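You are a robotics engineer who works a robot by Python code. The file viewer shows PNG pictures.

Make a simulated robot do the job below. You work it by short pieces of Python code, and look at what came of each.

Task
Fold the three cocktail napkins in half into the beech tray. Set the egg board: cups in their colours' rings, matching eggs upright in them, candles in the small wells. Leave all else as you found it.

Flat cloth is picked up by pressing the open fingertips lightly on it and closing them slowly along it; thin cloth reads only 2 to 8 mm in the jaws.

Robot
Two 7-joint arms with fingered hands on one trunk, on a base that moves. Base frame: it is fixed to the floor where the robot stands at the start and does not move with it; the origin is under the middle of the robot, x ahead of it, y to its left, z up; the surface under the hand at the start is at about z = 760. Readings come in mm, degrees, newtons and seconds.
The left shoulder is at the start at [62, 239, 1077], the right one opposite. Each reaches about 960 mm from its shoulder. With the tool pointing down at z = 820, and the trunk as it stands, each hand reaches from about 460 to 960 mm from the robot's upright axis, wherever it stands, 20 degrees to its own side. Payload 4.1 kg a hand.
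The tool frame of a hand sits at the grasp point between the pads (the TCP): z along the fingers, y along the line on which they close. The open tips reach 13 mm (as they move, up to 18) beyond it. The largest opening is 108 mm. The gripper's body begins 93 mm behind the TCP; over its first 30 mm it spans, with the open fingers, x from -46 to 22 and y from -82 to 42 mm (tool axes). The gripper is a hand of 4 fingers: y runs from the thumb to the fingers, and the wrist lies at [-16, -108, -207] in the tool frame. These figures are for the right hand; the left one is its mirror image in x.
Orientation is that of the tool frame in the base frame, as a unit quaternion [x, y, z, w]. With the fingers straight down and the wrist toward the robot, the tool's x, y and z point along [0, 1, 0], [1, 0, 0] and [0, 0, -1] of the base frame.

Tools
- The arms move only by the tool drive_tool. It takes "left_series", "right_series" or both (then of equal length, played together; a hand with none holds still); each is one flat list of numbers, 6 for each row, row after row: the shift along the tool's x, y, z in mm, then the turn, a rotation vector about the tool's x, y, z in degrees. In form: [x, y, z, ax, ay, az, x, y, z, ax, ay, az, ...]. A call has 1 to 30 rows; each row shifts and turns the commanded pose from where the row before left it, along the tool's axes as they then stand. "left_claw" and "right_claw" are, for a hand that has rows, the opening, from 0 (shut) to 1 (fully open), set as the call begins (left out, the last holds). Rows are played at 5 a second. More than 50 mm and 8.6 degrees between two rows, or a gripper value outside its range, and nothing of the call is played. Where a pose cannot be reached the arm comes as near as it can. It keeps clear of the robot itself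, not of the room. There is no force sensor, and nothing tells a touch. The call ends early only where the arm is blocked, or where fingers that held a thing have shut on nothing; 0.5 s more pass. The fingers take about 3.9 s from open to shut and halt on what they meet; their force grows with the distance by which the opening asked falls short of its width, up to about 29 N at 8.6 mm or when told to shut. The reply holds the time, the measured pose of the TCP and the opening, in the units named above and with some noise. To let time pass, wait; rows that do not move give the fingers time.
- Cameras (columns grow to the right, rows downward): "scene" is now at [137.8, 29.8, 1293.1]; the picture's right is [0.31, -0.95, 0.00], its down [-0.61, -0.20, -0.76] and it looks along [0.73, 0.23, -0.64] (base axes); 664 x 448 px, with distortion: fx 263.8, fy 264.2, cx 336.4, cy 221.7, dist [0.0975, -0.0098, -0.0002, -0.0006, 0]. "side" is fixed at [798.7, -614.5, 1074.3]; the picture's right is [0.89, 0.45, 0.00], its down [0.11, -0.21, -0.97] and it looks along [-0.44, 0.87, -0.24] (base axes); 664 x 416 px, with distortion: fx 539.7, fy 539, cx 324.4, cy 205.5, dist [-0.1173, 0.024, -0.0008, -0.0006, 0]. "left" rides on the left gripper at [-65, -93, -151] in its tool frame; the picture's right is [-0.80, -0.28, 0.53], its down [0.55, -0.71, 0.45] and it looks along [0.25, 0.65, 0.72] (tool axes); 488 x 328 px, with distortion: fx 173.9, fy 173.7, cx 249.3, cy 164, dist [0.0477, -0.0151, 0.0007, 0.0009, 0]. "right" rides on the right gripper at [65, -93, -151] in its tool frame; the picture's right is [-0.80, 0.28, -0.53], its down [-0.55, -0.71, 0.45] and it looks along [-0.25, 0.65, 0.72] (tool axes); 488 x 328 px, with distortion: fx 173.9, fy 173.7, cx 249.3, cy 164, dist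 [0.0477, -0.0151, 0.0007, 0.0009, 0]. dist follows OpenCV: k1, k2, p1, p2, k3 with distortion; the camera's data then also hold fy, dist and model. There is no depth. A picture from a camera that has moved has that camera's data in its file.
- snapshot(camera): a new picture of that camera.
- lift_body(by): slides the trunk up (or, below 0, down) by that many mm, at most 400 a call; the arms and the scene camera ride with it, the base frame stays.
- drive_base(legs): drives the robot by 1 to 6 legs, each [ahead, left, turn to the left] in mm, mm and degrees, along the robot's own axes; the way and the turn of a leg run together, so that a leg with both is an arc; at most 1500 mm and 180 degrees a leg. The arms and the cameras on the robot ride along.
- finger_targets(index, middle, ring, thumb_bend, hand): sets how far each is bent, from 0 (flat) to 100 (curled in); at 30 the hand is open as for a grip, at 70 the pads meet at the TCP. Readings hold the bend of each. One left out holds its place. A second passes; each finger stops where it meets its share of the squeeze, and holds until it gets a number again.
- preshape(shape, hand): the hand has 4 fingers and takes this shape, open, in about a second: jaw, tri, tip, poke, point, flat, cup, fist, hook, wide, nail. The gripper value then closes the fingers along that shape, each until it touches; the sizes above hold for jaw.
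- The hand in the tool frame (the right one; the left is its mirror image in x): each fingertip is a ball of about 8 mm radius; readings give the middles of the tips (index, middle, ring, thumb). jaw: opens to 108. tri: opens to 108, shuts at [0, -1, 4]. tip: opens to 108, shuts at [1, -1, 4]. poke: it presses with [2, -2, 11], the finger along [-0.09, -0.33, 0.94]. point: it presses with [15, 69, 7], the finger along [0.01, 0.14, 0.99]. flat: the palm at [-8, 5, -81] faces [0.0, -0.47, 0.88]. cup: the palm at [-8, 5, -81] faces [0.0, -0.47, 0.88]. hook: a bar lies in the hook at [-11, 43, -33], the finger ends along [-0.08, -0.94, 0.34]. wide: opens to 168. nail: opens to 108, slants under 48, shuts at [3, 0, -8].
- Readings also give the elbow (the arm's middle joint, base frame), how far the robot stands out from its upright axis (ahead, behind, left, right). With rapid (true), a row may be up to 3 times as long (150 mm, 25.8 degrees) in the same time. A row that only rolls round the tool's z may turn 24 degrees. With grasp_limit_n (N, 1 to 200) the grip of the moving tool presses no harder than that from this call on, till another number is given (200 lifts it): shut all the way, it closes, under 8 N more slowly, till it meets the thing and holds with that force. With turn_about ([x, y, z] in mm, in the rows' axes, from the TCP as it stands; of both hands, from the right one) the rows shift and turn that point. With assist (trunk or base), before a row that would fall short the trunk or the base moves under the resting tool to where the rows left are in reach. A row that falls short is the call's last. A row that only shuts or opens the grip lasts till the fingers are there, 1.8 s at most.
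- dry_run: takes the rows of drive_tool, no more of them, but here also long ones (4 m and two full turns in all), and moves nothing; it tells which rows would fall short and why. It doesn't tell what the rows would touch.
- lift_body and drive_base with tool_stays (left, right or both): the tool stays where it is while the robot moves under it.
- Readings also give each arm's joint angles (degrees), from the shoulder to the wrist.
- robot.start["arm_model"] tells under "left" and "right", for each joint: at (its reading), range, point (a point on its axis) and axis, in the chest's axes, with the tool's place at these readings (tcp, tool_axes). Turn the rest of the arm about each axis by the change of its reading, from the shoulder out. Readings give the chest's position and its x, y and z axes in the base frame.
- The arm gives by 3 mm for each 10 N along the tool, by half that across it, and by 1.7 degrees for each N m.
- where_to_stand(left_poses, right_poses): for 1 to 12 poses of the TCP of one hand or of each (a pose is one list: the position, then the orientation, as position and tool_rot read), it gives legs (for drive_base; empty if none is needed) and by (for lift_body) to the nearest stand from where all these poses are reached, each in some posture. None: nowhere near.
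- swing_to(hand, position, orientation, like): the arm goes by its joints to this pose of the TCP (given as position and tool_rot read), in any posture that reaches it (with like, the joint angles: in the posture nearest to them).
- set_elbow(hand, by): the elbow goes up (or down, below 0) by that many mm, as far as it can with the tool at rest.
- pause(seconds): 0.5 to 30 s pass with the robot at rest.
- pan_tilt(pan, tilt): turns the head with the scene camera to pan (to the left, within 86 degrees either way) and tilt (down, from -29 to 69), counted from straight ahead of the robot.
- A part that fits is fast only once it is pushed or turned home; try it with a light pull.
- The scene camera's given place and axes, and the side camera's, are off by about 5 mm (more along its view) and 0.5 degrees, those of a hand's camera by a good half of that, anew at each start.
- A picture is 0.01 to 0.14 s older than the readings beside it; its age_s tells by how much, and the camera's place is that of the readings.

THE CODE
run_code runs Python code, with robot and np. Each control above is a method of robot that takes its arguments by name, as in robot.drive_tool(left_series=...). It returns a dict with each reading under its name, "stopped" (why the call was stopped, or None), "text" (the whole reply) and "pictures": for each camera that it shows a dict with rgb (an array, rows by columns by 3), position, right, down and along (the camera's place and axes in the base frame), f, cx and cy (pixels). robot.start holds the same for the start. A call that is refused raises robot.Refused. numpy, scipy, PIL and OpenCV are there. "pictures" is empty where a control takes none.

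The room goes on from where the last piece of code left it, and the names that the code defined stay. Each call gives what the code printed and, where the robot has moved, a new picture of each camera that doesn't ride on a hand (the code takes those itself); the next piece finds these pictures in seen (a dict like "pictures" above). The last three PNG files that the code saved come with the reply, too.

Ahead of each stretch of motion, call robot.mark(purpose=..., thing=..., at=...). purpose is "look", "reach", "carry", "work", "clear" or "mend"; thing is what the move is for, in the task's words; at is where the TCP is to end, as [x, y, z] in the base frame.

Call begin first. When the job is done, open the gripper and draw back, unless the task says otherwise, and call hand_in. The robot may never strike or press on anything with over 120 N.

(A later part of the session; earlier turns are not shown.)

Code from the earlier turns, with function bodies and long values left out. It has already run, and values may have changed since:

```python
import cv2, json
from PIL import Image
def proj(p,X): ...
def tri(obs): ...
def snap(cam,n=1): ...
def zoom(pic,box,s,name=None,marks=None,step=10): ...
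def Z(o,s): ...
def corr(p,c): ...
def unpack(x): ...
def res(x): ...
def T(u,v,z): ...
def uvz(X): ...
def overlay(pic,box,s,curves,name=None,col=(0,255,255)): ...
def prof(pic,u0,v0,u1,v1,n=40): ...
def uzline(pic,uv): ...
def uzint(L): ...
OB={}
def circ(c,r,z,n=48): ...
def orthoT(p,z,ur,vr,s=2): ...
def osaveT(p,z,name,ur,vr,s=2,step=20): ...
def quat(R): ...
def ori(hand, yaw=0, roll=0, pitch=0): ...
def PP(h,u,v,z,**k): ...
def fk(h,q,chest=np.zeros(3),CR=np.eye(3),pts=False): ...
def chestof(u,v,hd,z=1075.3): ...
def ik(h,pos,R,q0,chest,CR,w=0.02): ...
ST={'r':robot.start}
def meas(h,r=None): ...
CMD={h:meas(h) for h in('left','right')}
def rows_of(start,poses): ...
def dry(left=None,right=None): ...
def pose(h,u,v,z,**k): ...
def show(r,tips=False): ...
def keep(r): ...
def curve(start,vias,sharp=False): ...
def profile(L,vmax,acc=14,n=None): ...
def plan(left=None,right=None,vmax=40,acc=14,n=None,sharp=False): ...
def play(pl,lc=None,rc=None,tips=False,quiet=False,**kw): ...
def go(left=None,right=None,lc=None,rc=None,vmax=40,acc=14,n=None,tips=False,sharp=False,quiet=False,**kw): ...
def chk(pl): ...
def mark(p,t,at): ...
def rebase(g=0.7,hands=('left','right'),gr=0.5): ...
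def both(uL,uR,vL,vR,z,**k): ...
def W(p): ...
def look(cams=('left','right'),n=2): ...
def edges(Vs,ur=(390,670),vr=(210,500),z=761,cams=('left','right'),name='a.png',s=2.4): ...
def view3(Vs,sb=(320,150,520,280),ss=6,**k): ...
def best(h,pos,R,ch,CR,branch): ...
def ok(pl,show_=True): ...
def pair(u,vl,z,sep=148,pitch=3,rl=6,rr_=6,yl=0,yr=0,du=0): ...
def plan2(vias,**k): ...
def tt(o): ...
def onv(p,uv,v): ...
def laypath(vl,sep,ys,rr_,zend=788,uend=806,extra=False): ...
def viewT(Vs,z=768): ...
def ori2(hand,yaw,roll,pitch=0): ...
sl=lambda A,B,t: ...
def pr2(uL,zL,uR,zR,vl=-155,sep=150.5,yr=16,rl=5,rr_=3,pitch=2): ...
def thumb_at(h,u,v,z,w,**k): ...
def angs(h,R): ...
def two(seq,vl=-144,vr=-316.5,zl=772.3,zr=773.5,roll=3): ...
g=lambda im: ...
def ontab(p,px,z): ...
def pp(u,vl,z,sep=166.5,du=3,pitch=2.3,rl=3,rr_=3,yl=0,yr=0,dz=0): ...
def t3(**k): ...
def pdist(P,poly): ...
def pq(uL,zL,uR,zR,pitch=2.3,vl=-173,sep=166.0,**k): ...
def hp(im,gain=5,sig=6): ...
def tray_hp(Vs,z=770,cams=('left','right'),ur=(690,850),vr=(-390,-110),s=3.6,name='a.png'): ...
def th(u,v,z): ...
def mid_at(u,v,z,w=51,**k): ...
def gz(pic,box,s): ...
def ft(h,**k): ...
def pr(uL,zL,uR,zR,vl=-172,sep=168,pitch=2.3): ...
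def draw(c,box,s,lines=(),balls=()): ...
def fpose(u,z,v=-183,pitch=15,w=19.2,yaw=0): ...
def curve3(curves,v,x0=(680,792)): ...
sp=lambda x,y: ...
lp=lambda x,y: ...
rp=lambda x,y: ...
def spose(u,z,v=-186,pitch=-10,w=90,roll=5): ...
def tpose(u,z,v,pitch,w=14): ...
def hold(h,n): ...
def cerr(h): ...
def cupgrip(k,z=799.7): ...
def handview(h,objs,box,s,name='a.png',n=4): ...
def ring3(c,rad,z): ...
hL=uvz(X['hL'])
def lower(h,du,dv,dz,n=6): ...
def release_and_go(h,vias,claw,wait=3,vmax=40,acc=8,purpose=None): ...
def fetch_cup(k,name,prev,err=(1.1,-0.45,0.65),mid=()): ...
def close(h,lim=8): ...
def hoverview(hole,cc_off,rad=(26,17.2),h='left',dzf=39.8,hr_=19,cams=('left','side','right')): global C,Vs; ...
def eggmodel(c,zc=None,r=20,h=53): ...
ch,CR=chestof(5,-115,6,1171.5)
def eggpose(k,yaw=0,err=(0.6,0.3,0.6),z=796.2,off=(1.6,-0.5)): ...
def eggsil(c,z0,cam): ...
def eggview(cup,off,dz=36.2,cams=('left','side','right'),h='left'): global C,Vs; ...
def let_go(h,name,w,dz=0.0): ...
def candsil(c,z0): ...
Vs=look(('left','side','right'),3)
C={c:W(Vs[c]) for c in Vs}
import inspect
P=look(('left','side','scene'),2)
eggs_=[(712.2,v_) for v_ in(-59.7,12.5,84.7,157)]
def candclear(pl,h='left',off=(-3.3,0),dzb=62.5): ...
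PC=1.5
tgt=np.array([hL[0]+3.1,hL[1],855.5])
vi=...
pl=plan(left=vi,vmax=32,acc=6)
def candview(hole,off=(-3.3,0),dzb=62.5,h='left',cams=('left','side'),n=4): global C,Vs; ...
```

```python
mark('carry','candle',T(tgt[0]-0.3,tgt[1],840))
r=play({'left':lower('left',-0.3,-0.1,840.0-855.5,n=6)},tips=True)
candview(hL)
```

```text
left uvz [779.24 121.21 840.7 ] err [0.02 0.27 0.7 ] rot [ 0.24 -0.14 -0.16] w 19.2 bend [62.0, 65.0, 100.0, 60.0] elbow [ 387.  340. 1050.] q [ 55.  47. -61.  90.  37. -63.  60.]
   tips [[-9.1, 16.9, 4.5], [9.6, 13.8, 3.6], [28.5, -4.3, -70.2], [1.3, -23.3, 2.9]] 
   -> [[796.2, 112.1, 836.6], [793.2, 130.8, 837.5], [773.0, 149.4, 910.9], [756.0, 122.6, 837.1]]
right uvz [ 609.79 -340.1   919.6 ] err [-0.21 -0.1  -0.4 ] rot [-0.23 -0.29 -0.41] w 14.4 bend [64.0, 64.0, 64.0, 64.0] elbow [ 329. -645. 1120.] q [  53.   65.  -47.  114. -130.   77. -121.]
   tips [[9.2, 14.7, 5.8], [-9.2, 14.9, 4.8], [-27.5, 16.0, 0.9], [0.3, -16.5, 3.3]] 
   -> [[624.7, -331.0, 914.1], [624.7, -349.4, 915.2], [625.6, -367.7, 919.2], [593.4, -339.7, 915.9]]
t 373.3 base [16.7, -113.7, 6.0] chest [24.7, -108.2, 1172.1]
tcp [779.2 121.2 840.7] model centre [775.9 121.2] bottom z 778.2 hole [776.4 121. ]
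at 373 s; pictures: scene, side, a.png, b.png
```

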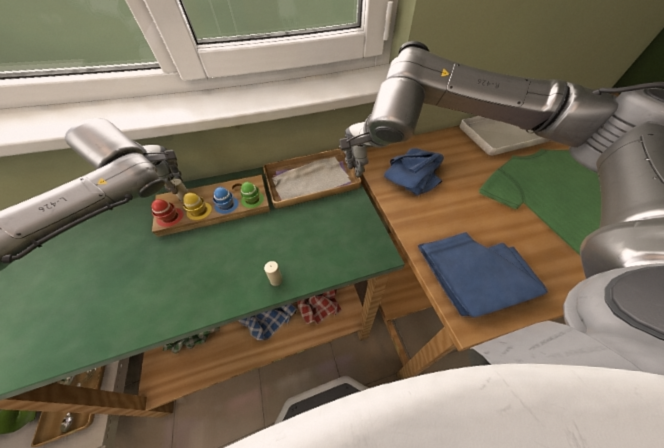

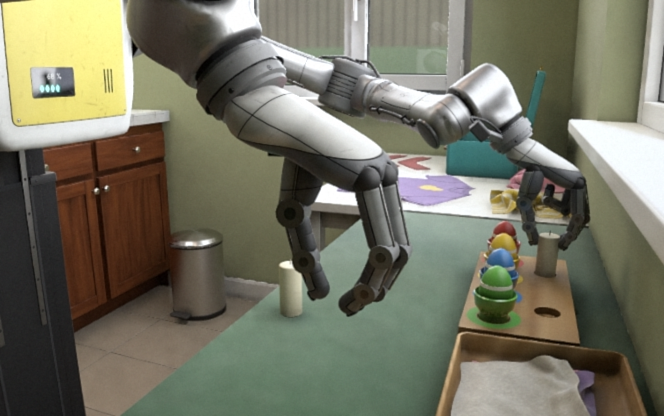

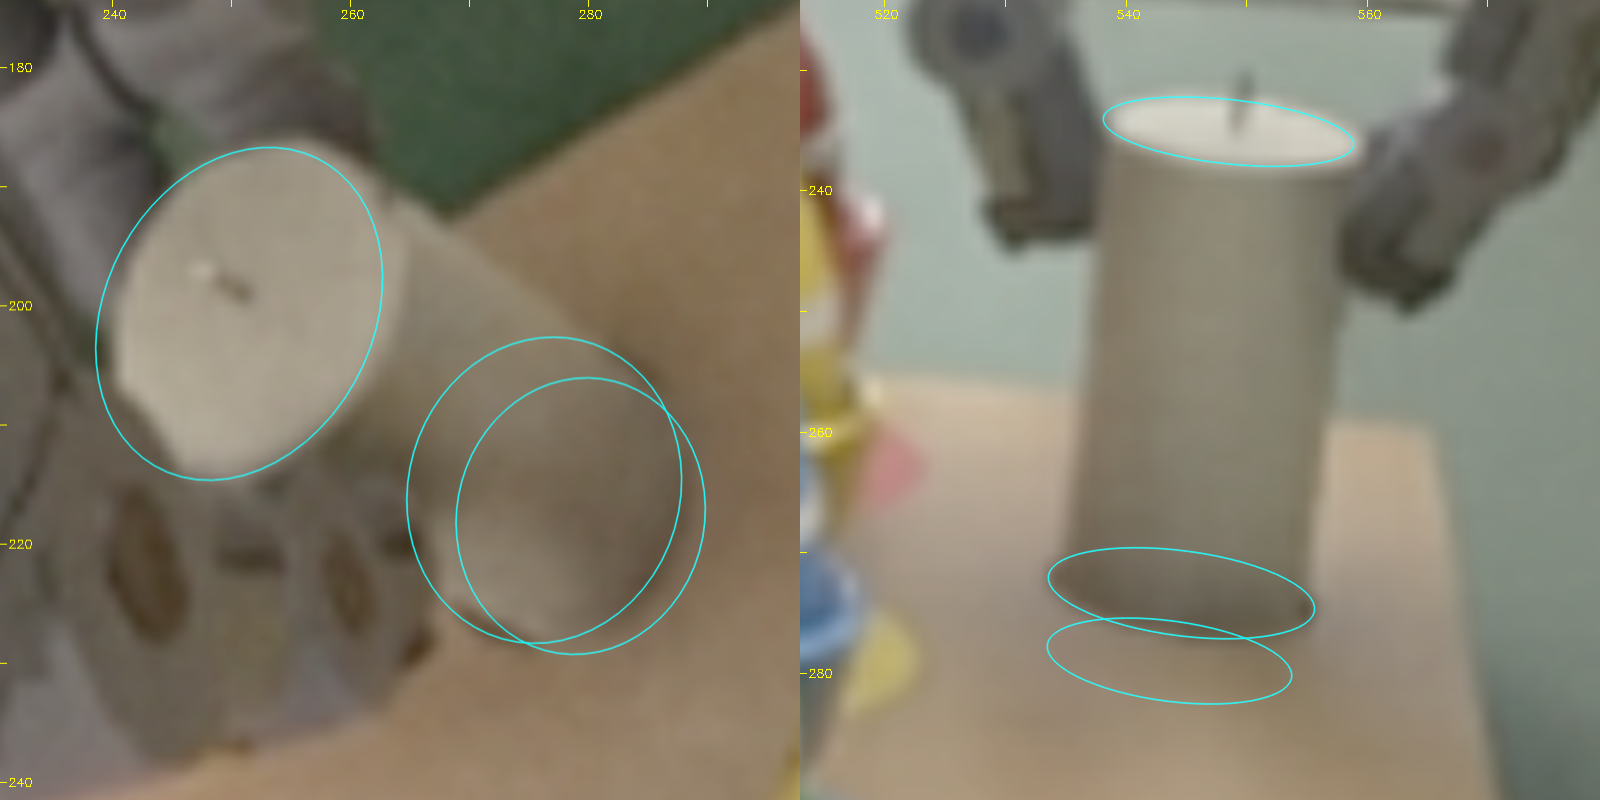

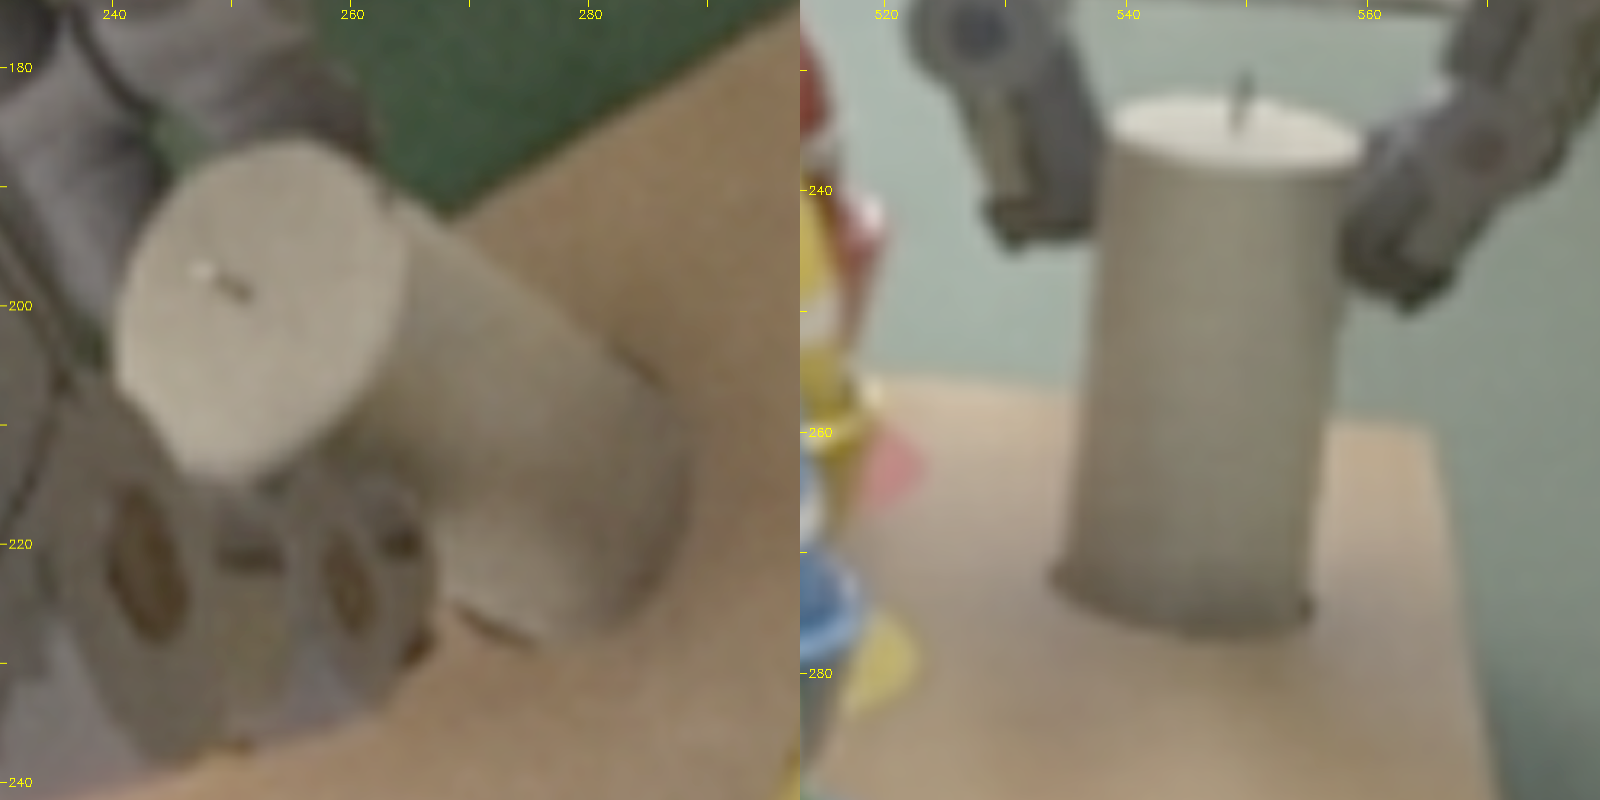

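```python
kN=uvz(OB['kN'])
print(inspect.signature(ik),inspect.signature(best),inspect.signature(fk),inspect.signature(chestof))
print([j['range'] for j in robot.start['arm_model']['left']['joints']] if 'joints' in robot.start['arm_model']['left'] else robot.start['arm_model']['left'])
for yw in(0,-10,-20,-30,-40):
    d=np.array([np.cos(np.radians(yw)),np.sin(np.radians(yw))])
    tp=kN[:2]+2.8*d
    vi=[pose('left',777,121,857,pitch=PC),pose('left',762,120,880,pitch=PC),pose('left',720,105,905,yaw=yw*.15,pitch=PC),pose('left',560,0,905,yaw=yw*.7,pitch=PC),pose('left',*(tp+[8,5]),880,yaw=yw,pitch=PC),pose('left',*tp,855,yaw=yw,pitch=PC),pose('left',*tp,822.6,yaw=yw,pitch=PC)]
    pl=plan(left=vi,vmax=40,acc=9); print('left',yw,len(pl['left']),ok(pl))
for yw in(0,10,20,30):
    d=np.array([np.cos(np.radians(yw)),np.sin(np.radians(yw))])
    tp=kN[:2]+2.8*d
    vi=[pose('right',520,-200,912,yaw=yw*.6,pitch=PC),pose('right',*(tp+[3,-8]),880,yaw=yw,pitch=PC),pose('right',*tp,855,yaw=yw,pitch=PC),pose('right',*tp,822.6,yaw=yw,pitch=PC)]
    pl=plan(right=vi,vmax=40,acc=9); print('right',yw,len(pl['right']),ok(pl))
```

```text
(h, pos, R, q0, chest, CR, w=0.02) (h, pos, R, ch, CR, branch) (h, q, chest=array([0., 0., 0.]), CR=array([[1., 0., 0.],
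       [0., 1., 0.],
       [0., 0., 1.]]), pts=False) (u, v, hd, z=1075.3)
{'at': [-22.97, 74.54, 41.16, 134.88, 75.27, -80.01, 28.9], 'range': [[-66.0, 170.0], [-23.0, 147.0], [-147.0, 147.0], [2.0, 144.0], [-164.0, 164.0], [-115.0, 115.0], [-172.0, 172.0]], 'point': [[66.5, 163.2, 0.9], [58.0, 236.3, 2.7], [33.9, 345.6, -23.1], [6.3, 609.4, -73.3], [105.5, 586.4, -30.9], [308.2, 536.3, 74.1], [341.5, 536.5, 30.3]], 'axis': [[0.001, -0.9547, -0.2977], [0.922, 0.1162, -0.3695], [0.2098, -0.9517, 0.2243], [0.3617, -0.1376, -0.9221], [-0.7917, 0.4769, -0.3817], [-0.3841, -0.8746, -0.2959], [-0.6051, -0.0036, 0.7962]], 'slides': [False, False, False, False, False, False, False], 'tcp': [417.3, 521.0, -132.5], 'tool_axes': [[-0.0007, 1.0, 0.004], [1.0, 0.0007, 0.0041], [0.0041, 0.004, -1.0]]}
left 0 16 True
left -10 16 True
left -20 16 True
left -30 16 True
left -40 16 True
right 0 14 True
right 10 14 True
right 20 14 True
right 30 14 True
at 373 s; pictures: scene, side
```

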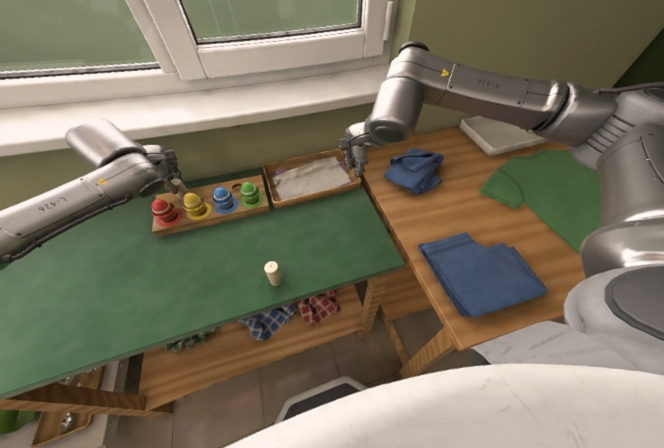

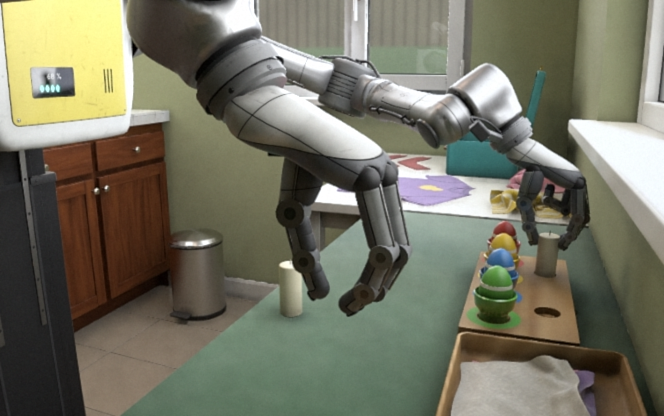

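```python
r=ST['r']
print({k:r[k] for k in r if 'chest' in k})
chp=np.array(r['chest position'],float)
print(ch,CR)
for h,yws in(('left',(0,-10,-20,-30,-40)),('right',(0,10,20,30))):
  for yw in yws:
    d=np.array([np.cos(np.radians(yw)),np.sin(np.radians(yw))]); tp=kN[:2]+2.8*d
    q=np.array(r[h+'_joint angles'],float); p0,R0_=CMD[h]
    vi=[pose(h,*tp,880,yaw=yw,pitch=PC),pose(h,*tp,822.6,yaw=yw,pitch=PC)]
    pl=plan(**{h:vi},vmax=30,acc=30)
    mx=0
    for p_,R_ in pl[h]:
        out=ik(h,p_,R_,q,chp,CR); q=out[0] if isinstance(out,tuple) else out; mx=max(mx,q[3])
    print(h,yw,np.round(q),round(mx), out[1:] if isinstance(out,tuple) else '')
```

```text
{'chest position': [24.7, -108.2, 1172.1], 'chest axes': [[0.9944, 0.1058, -0.0044], [-0.1058, 0.9944, 0.0003], [0.0044, 0.0001, 1.0]]}
[  20.22 -111.09 1171.5 ] [[ 0.99 -0.1   0.  ]
 [ 0.1   0.99  0.  ]
 [ 0.    0.    1.  ]]
left 0 [  51.   34.  -86.  137.   13. -107.  104.] 141 (np.float64(0.000971617985952872),)
left -10 [  34.   29.  -71.  136.    4. -104.   76.] 141 (np.float64(0.0010351078309892591),)
left -20 [ 25.  26. -61. 136.   4. -99.  56.] 141 (np.float64(0.001087314843036628),)
left -30 [ 19.  22. -52. 137.   8. -96.  38.] 141 (np.float64(0.0010985018175122725),)
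left -40 [ 17.  20. -47. 137.  14. -93.  24.] 141 (np.float64(0.0010646175877661878),)
right 0 [  60.   24.  -70.  121. -153.  107.  -86.] 127 (np.float64(0.0005205217306820855),)
right 10 [  58.   27.  -67.  123. -153.  100.  -98.] 128 (np.float64(0.0005272509180648406),)
right 20 [  57.   30.  -67.  124. -152.   92. -107.] 128 (np.float64(0.0005500421407303331),)
right 30 [  56.   32.  -66.  124. -149.   84. -117.] 127 (np.float64(0.0005529889186743096),)
at 373 s; pictures: none, as the robot has not moved
```

```python
cams=('side','scene','right')
Vs=look(cams,4); C={c:W(Vs[c]) for c in Vs}
objs=candsil(kN[:2],760.3); ims=[]
for c in cams:
    P_=np.vstack([proj(C[c],o_) for o_ in objs]); m=(P_.min(0)+P_.max(0))/2; half=(P_.max(0)-P_.min(0)).max()/2+6
    print(c,m,half)
    ims.append(cv2.resize(g(overlay(C[c],(m[0]-half,m[1]-half,m[0]+half,m[1]+half),650/(2*half),objs)),(650,650)))
Image.fromarray(np.hstack(ims)).save('a.png')
```

```text
side [290.22 288.73] 34.18605127799228
scene [273.4  273.66] 18.363227911170384
right [2082.09 -148.17] 2143.305605238979
at 373 s; pictures: a.png
```

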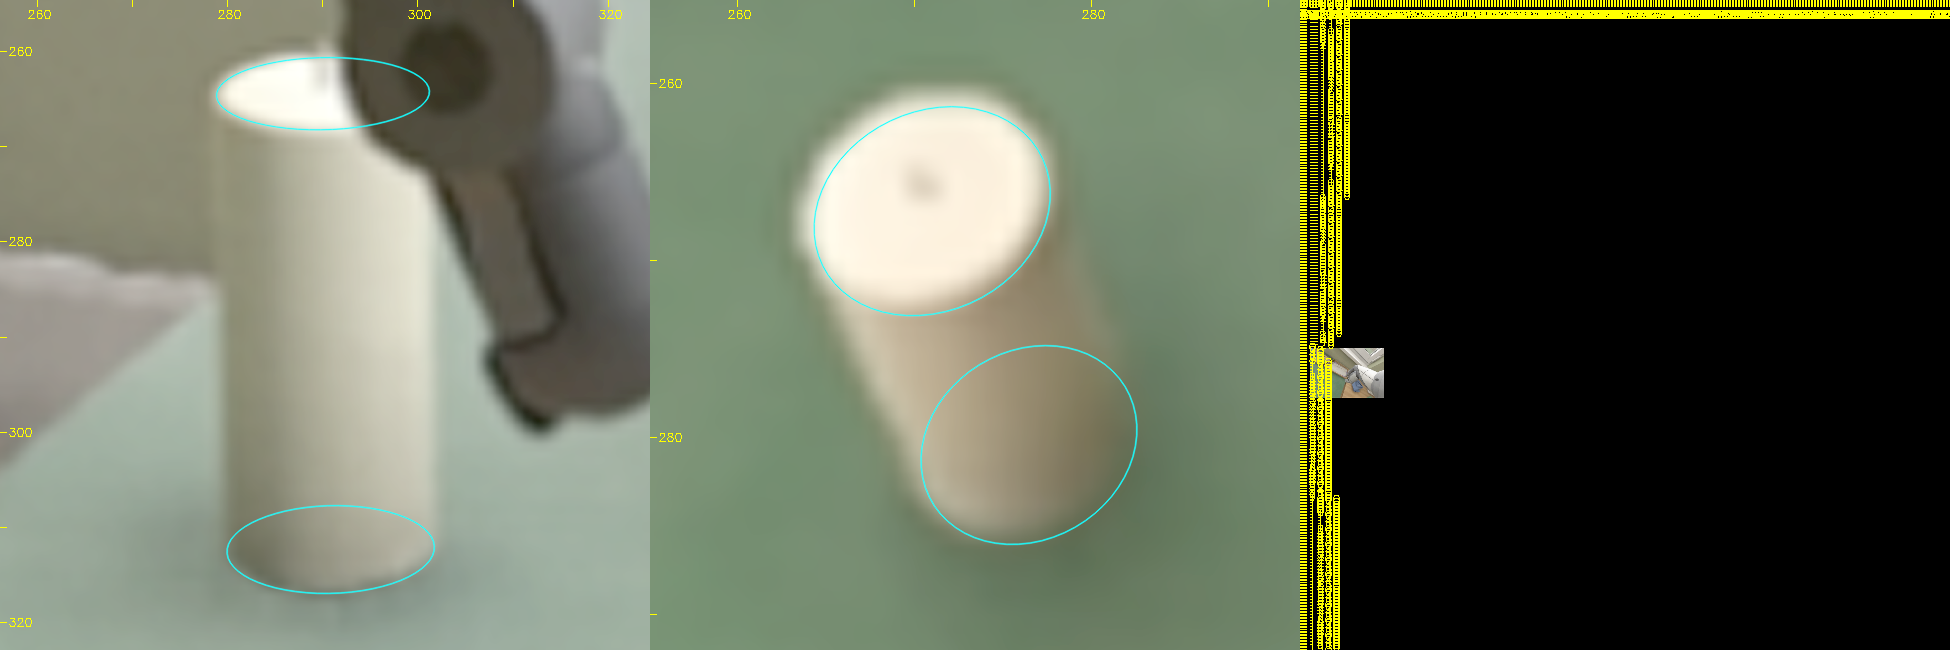

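```python
YW=-20
d=np.array([np.cos(np.radians(YW)),np.sin(np.radians(YW))]); tp=kN[:2]+2.6*d
r=let_go('left','candle',46)
print(r['left_fingertips'])
vi=[pose('left',778,121,854,pitch=PC),pose('left',770,121,868,pitch=PC),pose('left',756,120,888,pitch=PC),pose('left',715,105,902,yaw=-2,pitch=PC),pose('left',590,25,893,yaw=-12,pitch=PC),
    pose('left',*(tp+[22,18]),872,yaw=YW,pitch=PC),pose('left',*(tp+[1,1]),855,yaw=YW,pitch=PC),pose('left',*tp,840,yaw=YW,pitch=PC),pose('left',*tp,822.4,yaw=YW,pitch=PC)]
pl=plan(left=vi,vmax=40,acc=6)
print(len(pl['left'])); print(np.array([uvz(p[0]) for p in pl['left']]).round(1))
candview(hL,off=hL[:2]-uvz(meas('left')[0])[:2],dzb=uvz(meas('left')[0])[2]-777.6)
print(ok(pl))
```

```text
open 46.8 374.9
[[-9.6, 30.8, 3.6], [10.6, 30.3, 3.9], [27.4, -7.9, -59.2], [1.5, -31.1, 3.4]]
18
[[779.1 121.  844.1]
 [778.  121.  854.1]
 [770.1 121.  867.8]
 [758.3 120.2 886. ]
 [734.7 113.6 898.3]
 [704.4 100.  901.9]
 [670.3  80.6 900.5]
 [637.7  58.8 897.9]
 [605.8  36.1 894.7]
 [573.8  13.6 891.3]
 [542.3  -9.6 887.4]
 [511.4 -33.3 882.2]
 [485.5 -53.6 875.6]
 [464.8 -70.  867.2]
 [453.6 -79.2 852.4]
 [452.9 -79.9 836.5]
 [452.9 -79.9 826.5]
 [452.9 -79.9 822.4]]
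tcp [779.2 121.2 840.4] model centre [776.4 121. ] bottom z 777.6 hole [776.4 121. ]
True
at 375 s; pictures: scene, side, a.png, b.png
```

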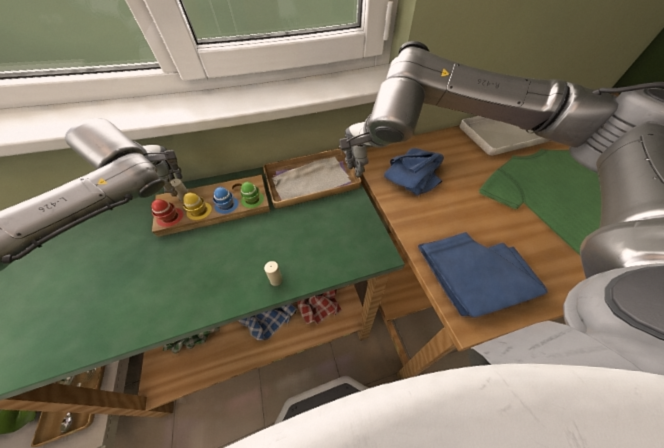

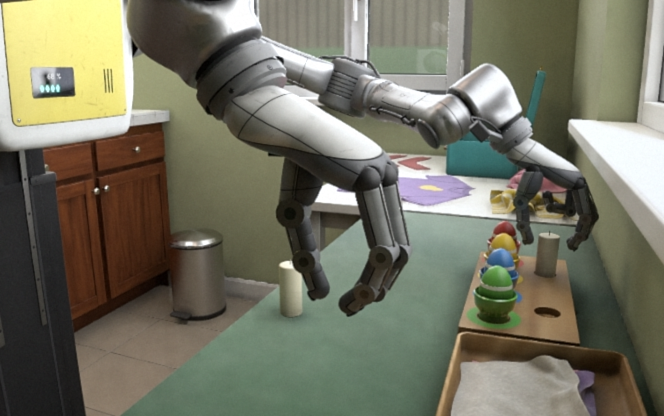

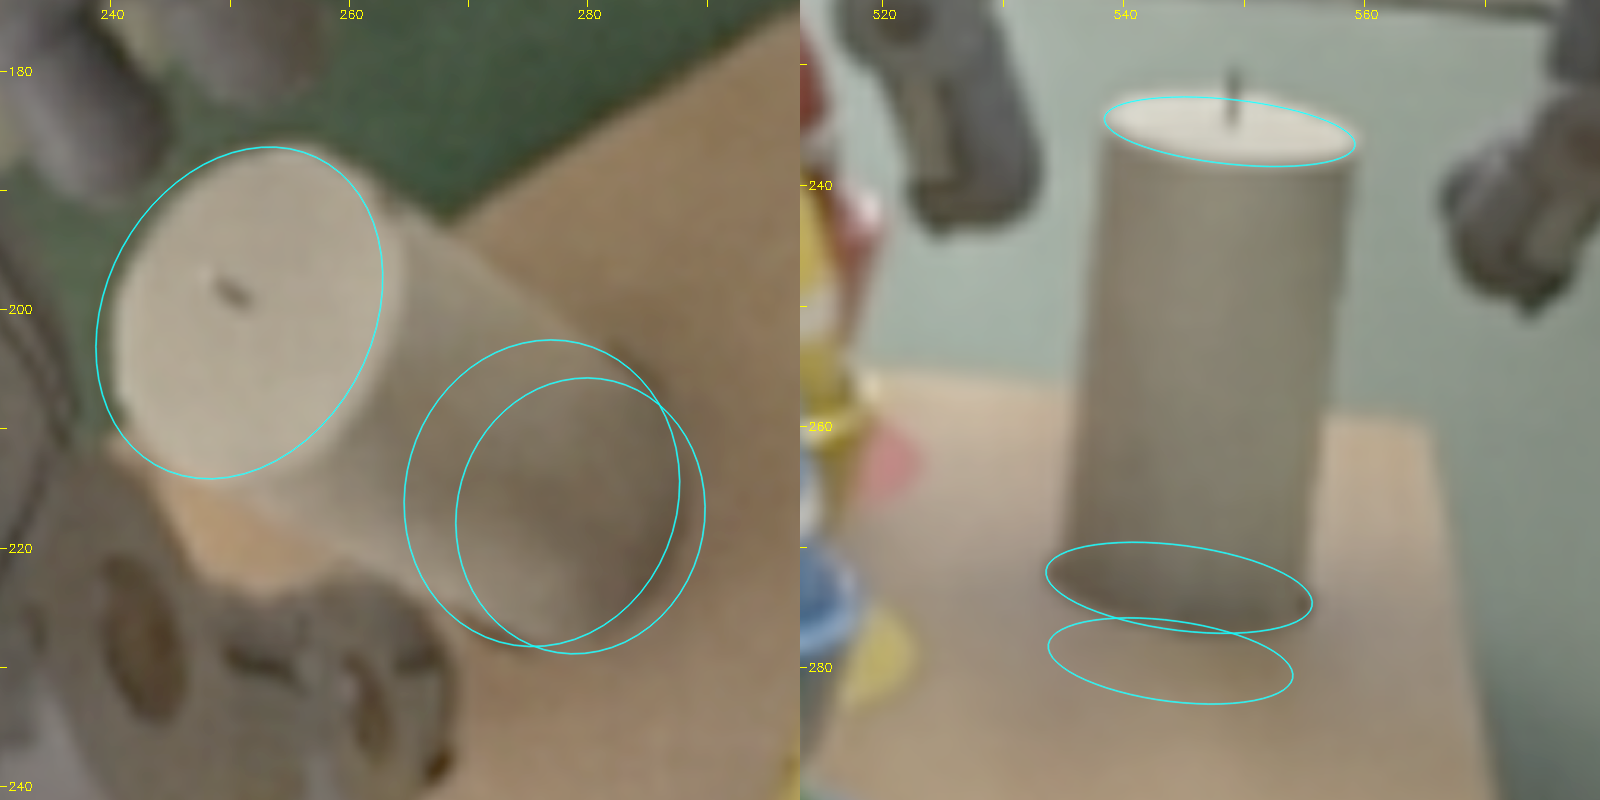

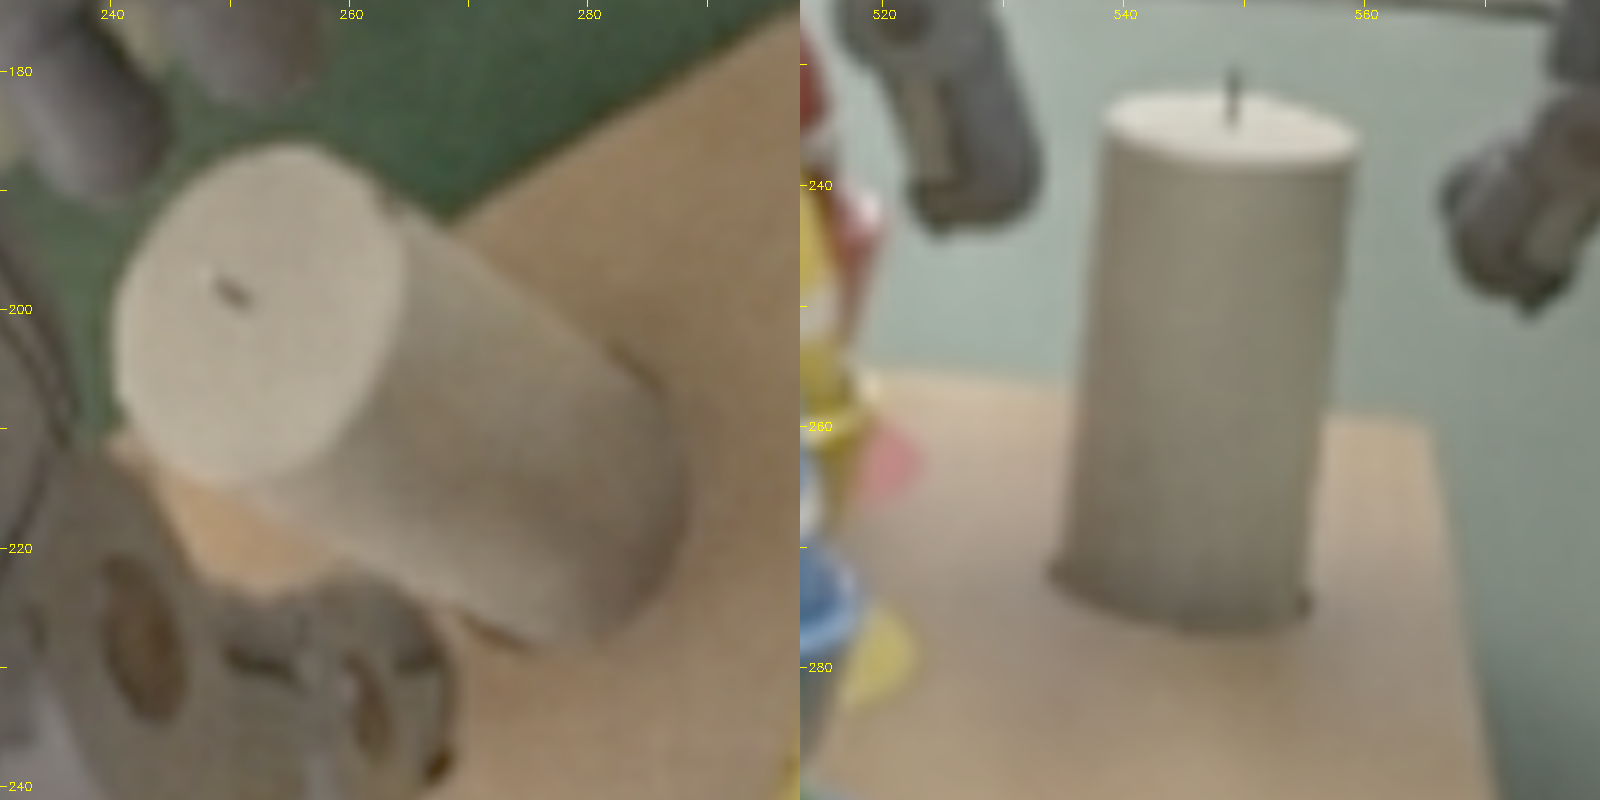

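```python
vi=[pose('left',778,121,854,pitch=PC),pose('left',770,121,868,pitch=PC),pose('left',756,120,888,pitch=PC),pose('left',715,105,902,yaw=-2,pitch=PC),pose('left',590,25,893,yaw=-12,pitch=PC),
    pose('left',*(tp+[20,17]),875,yaw=YW,pitch=PC),pose('left',*(tp+[0,0]),858,yaw=YW,pitch=PC),pose('left',*tp,840,yaw=YW,pitch=PC),pose('left',*tp,822.4,yaw=YW,pitch=PC)]
pl=plan(left=vi,vmax=40,acc=5.5)
if ok(pl):
    mark('reach','candle',vi[-1][0])
    r=play(pl,lc=54/108,tips=True)
    candview(kN,off=kN[:2]-uvz(meas('left')[0])[:2],dzb=uvz(meas('left')[0])[2]-760.3)
```

```text
left uvz [452.36 -79.62 822.  ] err [-0.55  0.29 -0.4 ] rot [ 0.15 -0.17 -0.22] w 53.2 bend [50.0, 50.0, 95.0, 52.0] elbow [352. 307. 958.] q [ 44.  38. -79. 139.  10. -93.  80.]
   tips [[-8.5, 34.7, 4.8], [9.6, 34.9, 4.1], [27.4, -7.9, -59.2], [2.9, -35.2, 2.3]] 
   -> [[482.1, -99.6, 818.1], [488.5, -82.7, 818.9], [452.8, -50.8, 881.1], [420.4, -64.8, 818.7]]
right uvz [ 609.86 -340.41  919.5 ] err [-0.14 -0.41 -0.5 ] rot [-0.23 -0.29 -0.41] w 14.4 bend [64.0, 64.0, 64.0, 64.0] elbow [ 329. -645. 1120.] q [  53.   65.  -47.  114. -129.   77. -122.]
   tips [[9.2, 14.7, 5.8], [-9.2, 14.9, 4.8], [-27.5, 16.0, 0.9], [0.3, -16.5, 3.3]] 
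   -> [[624.8, -331.3, 914.0], [624.8, -349.7, 915.1], [625.7, -368.0, 919.1], [593.4, -340.0, 915.8]]
t 379.1 base [16.7, -113.7, 6.0] chest [24.0, -108.7, 1171.4]
tcp [452.4 -79.6 822. ] model centre [450.5 -79. ] bottom z 760.3 hole [450.5 -79. ]
at 379 s; pictures: scene, side, a.png, b.png
```

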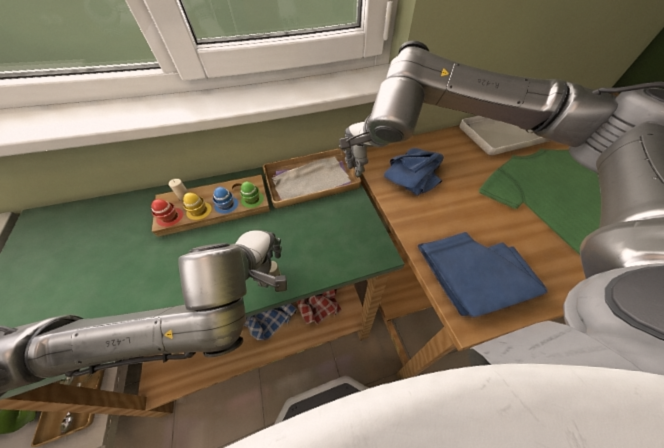

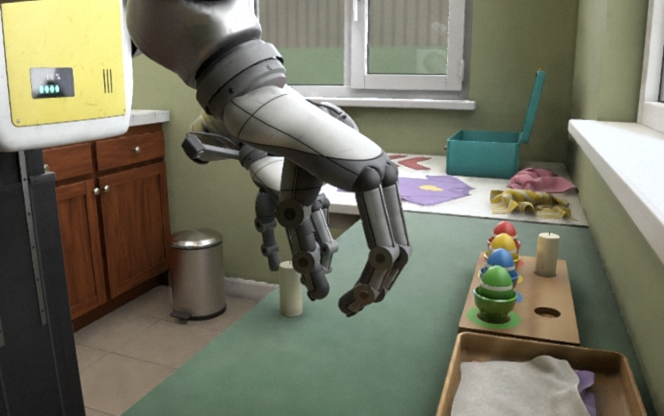

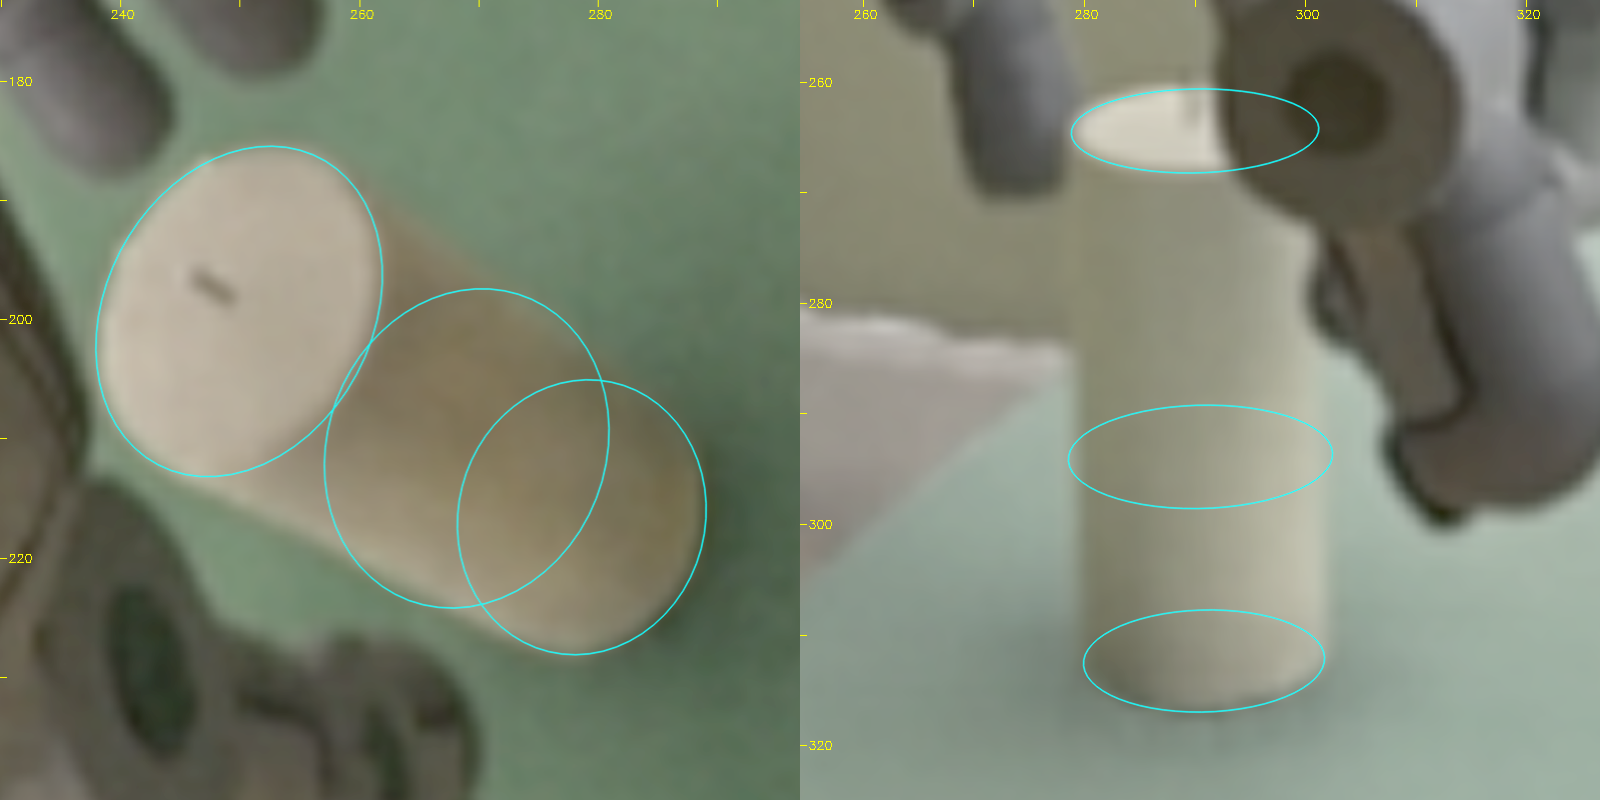

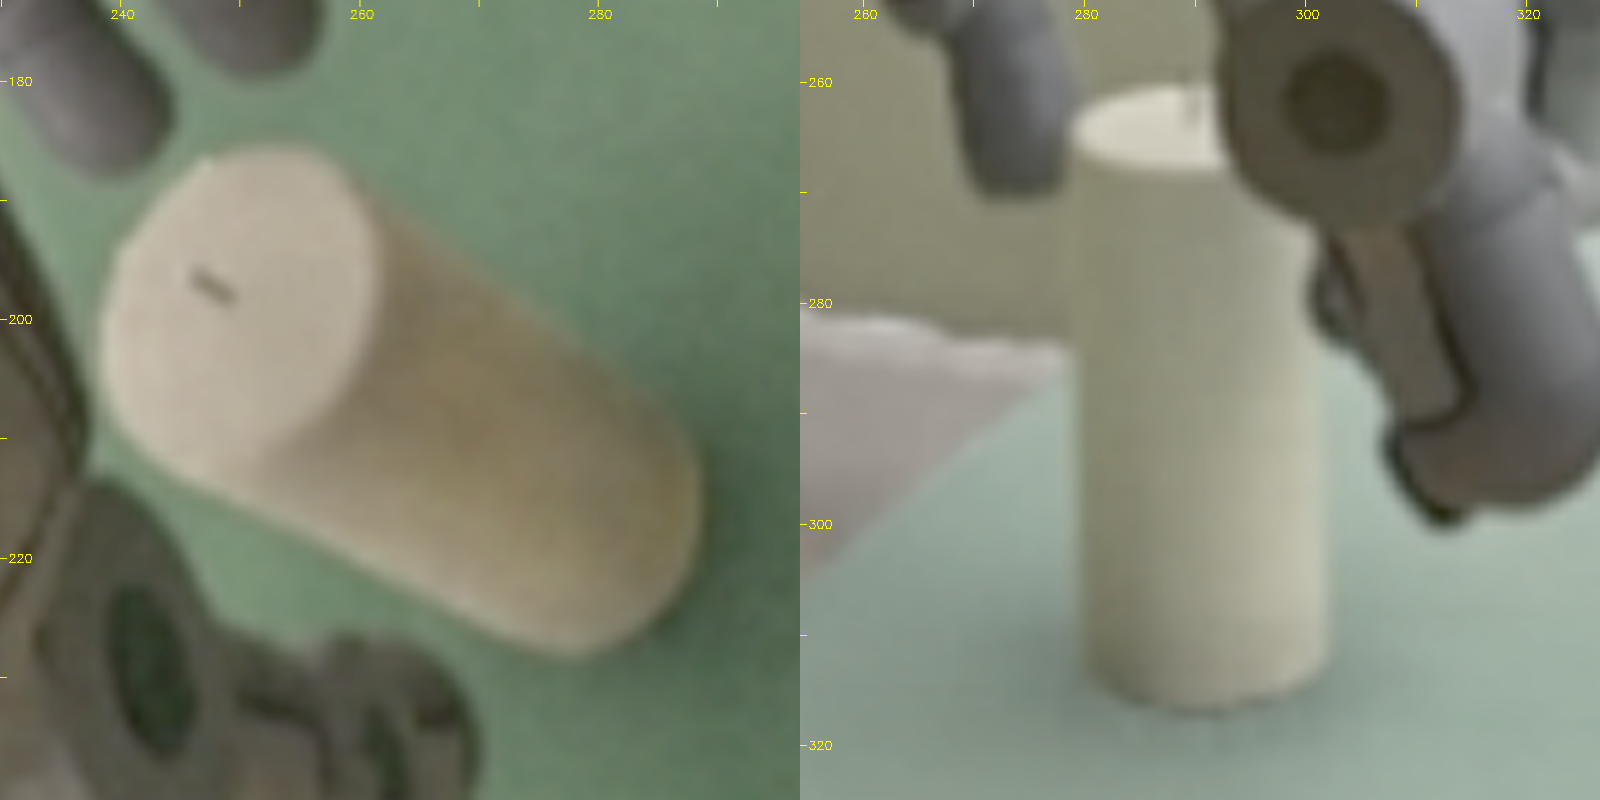

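```python
p_,R_=meas('left')
Cl=C['left']
def onplane(pic,px,z):
    # numeric back-projection
    from scipy.optimize import least_squares
    f=lambda x: proj(pic,T(x[0],x[1],z)[None]).ravel()-np.array(px)
    return least_squares(f,uvz(p_)[:2]).x
now=onplane(Cl,(249.9,199.2),829.3); want=onplane(Cl,(251.9,199.0),uvz(p_)[2]+6.3)
print(now,want,now-want)
dlt=0.8*(now-want)
pA=(CMD['left'][0]+T(dlt[0],dlt[1],0.5),CMD['left'][1])
mark('reach','candle',pA[0])
r=play({'left':[pA,pA]},lc=0,grasp_limit_n=8,tips=True)
print(r['left_gripper_width'])
```

```text
[449.59 -79.07] [448.58 -80.58] [1.01 1.51]
left uvz [453.26 -77.7  822.5 ] err [-0.45  1.   -0.4 ] rot [ 0.15 -0.17 -0.22] w 37.6 bend [57.0, 57.0, 95.0, 55.0] elbow [352. 309. 959.] q [ 44.  38. -79. 139.  10. -93.  80.]
   tips [[-8.8, 25.4, 4.2], [10.5, 25.1, 4.4], [27.4, -7.9, -59.2], [2.1, -26.7, 3.0]] 
   -> [[474.2, -94.8, 819.0], [480.6, -76.6, 818.8], [453.7, -48.9, 881.6], [429.0, -66.5, 818.8]]
right uvz [ 609.86 -340.41  919.5 ] err [-0.14 -0.41 -0.5 ] rot [-0.23 -0.29 -0.41] w 14.4 bend [64.0, 64.0, 64.0, 64.0] elbow [ 329. -645. 1120.] q [  53.   65.  -47.  114. -129.   77. -122.]
   tips [[9.2, 14.7, 5.8], [-9.2, 14.9, 4.8], [-27.5, 16.0, 0.9], [0.3, -16.5, 3.3]] 
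   -> [[624.8, -331.3, 914.0], [624.8, -349.7, 915.1], [625.7, -368.0, 919.1], [593.4, -340.0, 915.8]]
t 380.0 base [16.7, -113.7, 6.0] chest [24.0, -108.7, 1171.4]
37.6
at 380 s; pictures: scene, side
```

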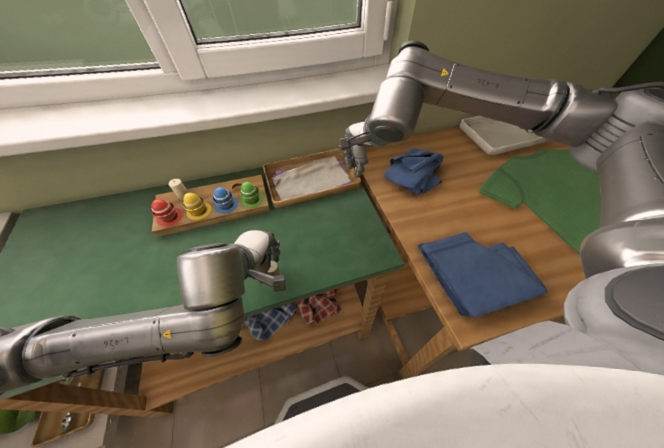

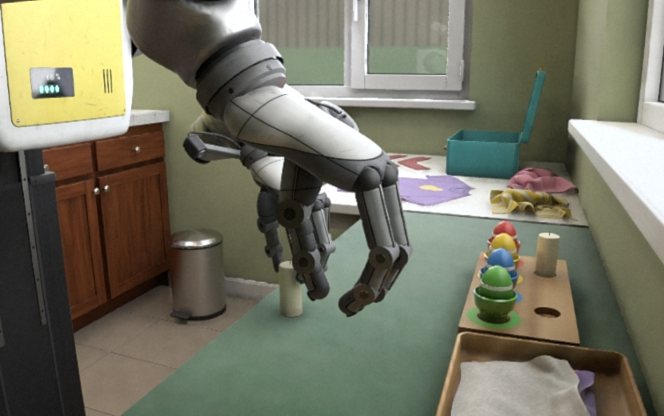

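```python
candview(kN,off=kN[:2]-uvz(meas('left')[0])[:2],dzb=uvz(meas('left')[0])[2]-760.3)
rr_=Vs['left']['r']; print({k:v for k,v in rr_.items() if 'left' in k or k=='time'})
```

```text
tcp [453.3 -77.7 822.5] model centre [450.5 -79. ] bottom z 760.3 hole [450.5 -79. ]
{}
at 380 s; pictures: a.png, b.png
```

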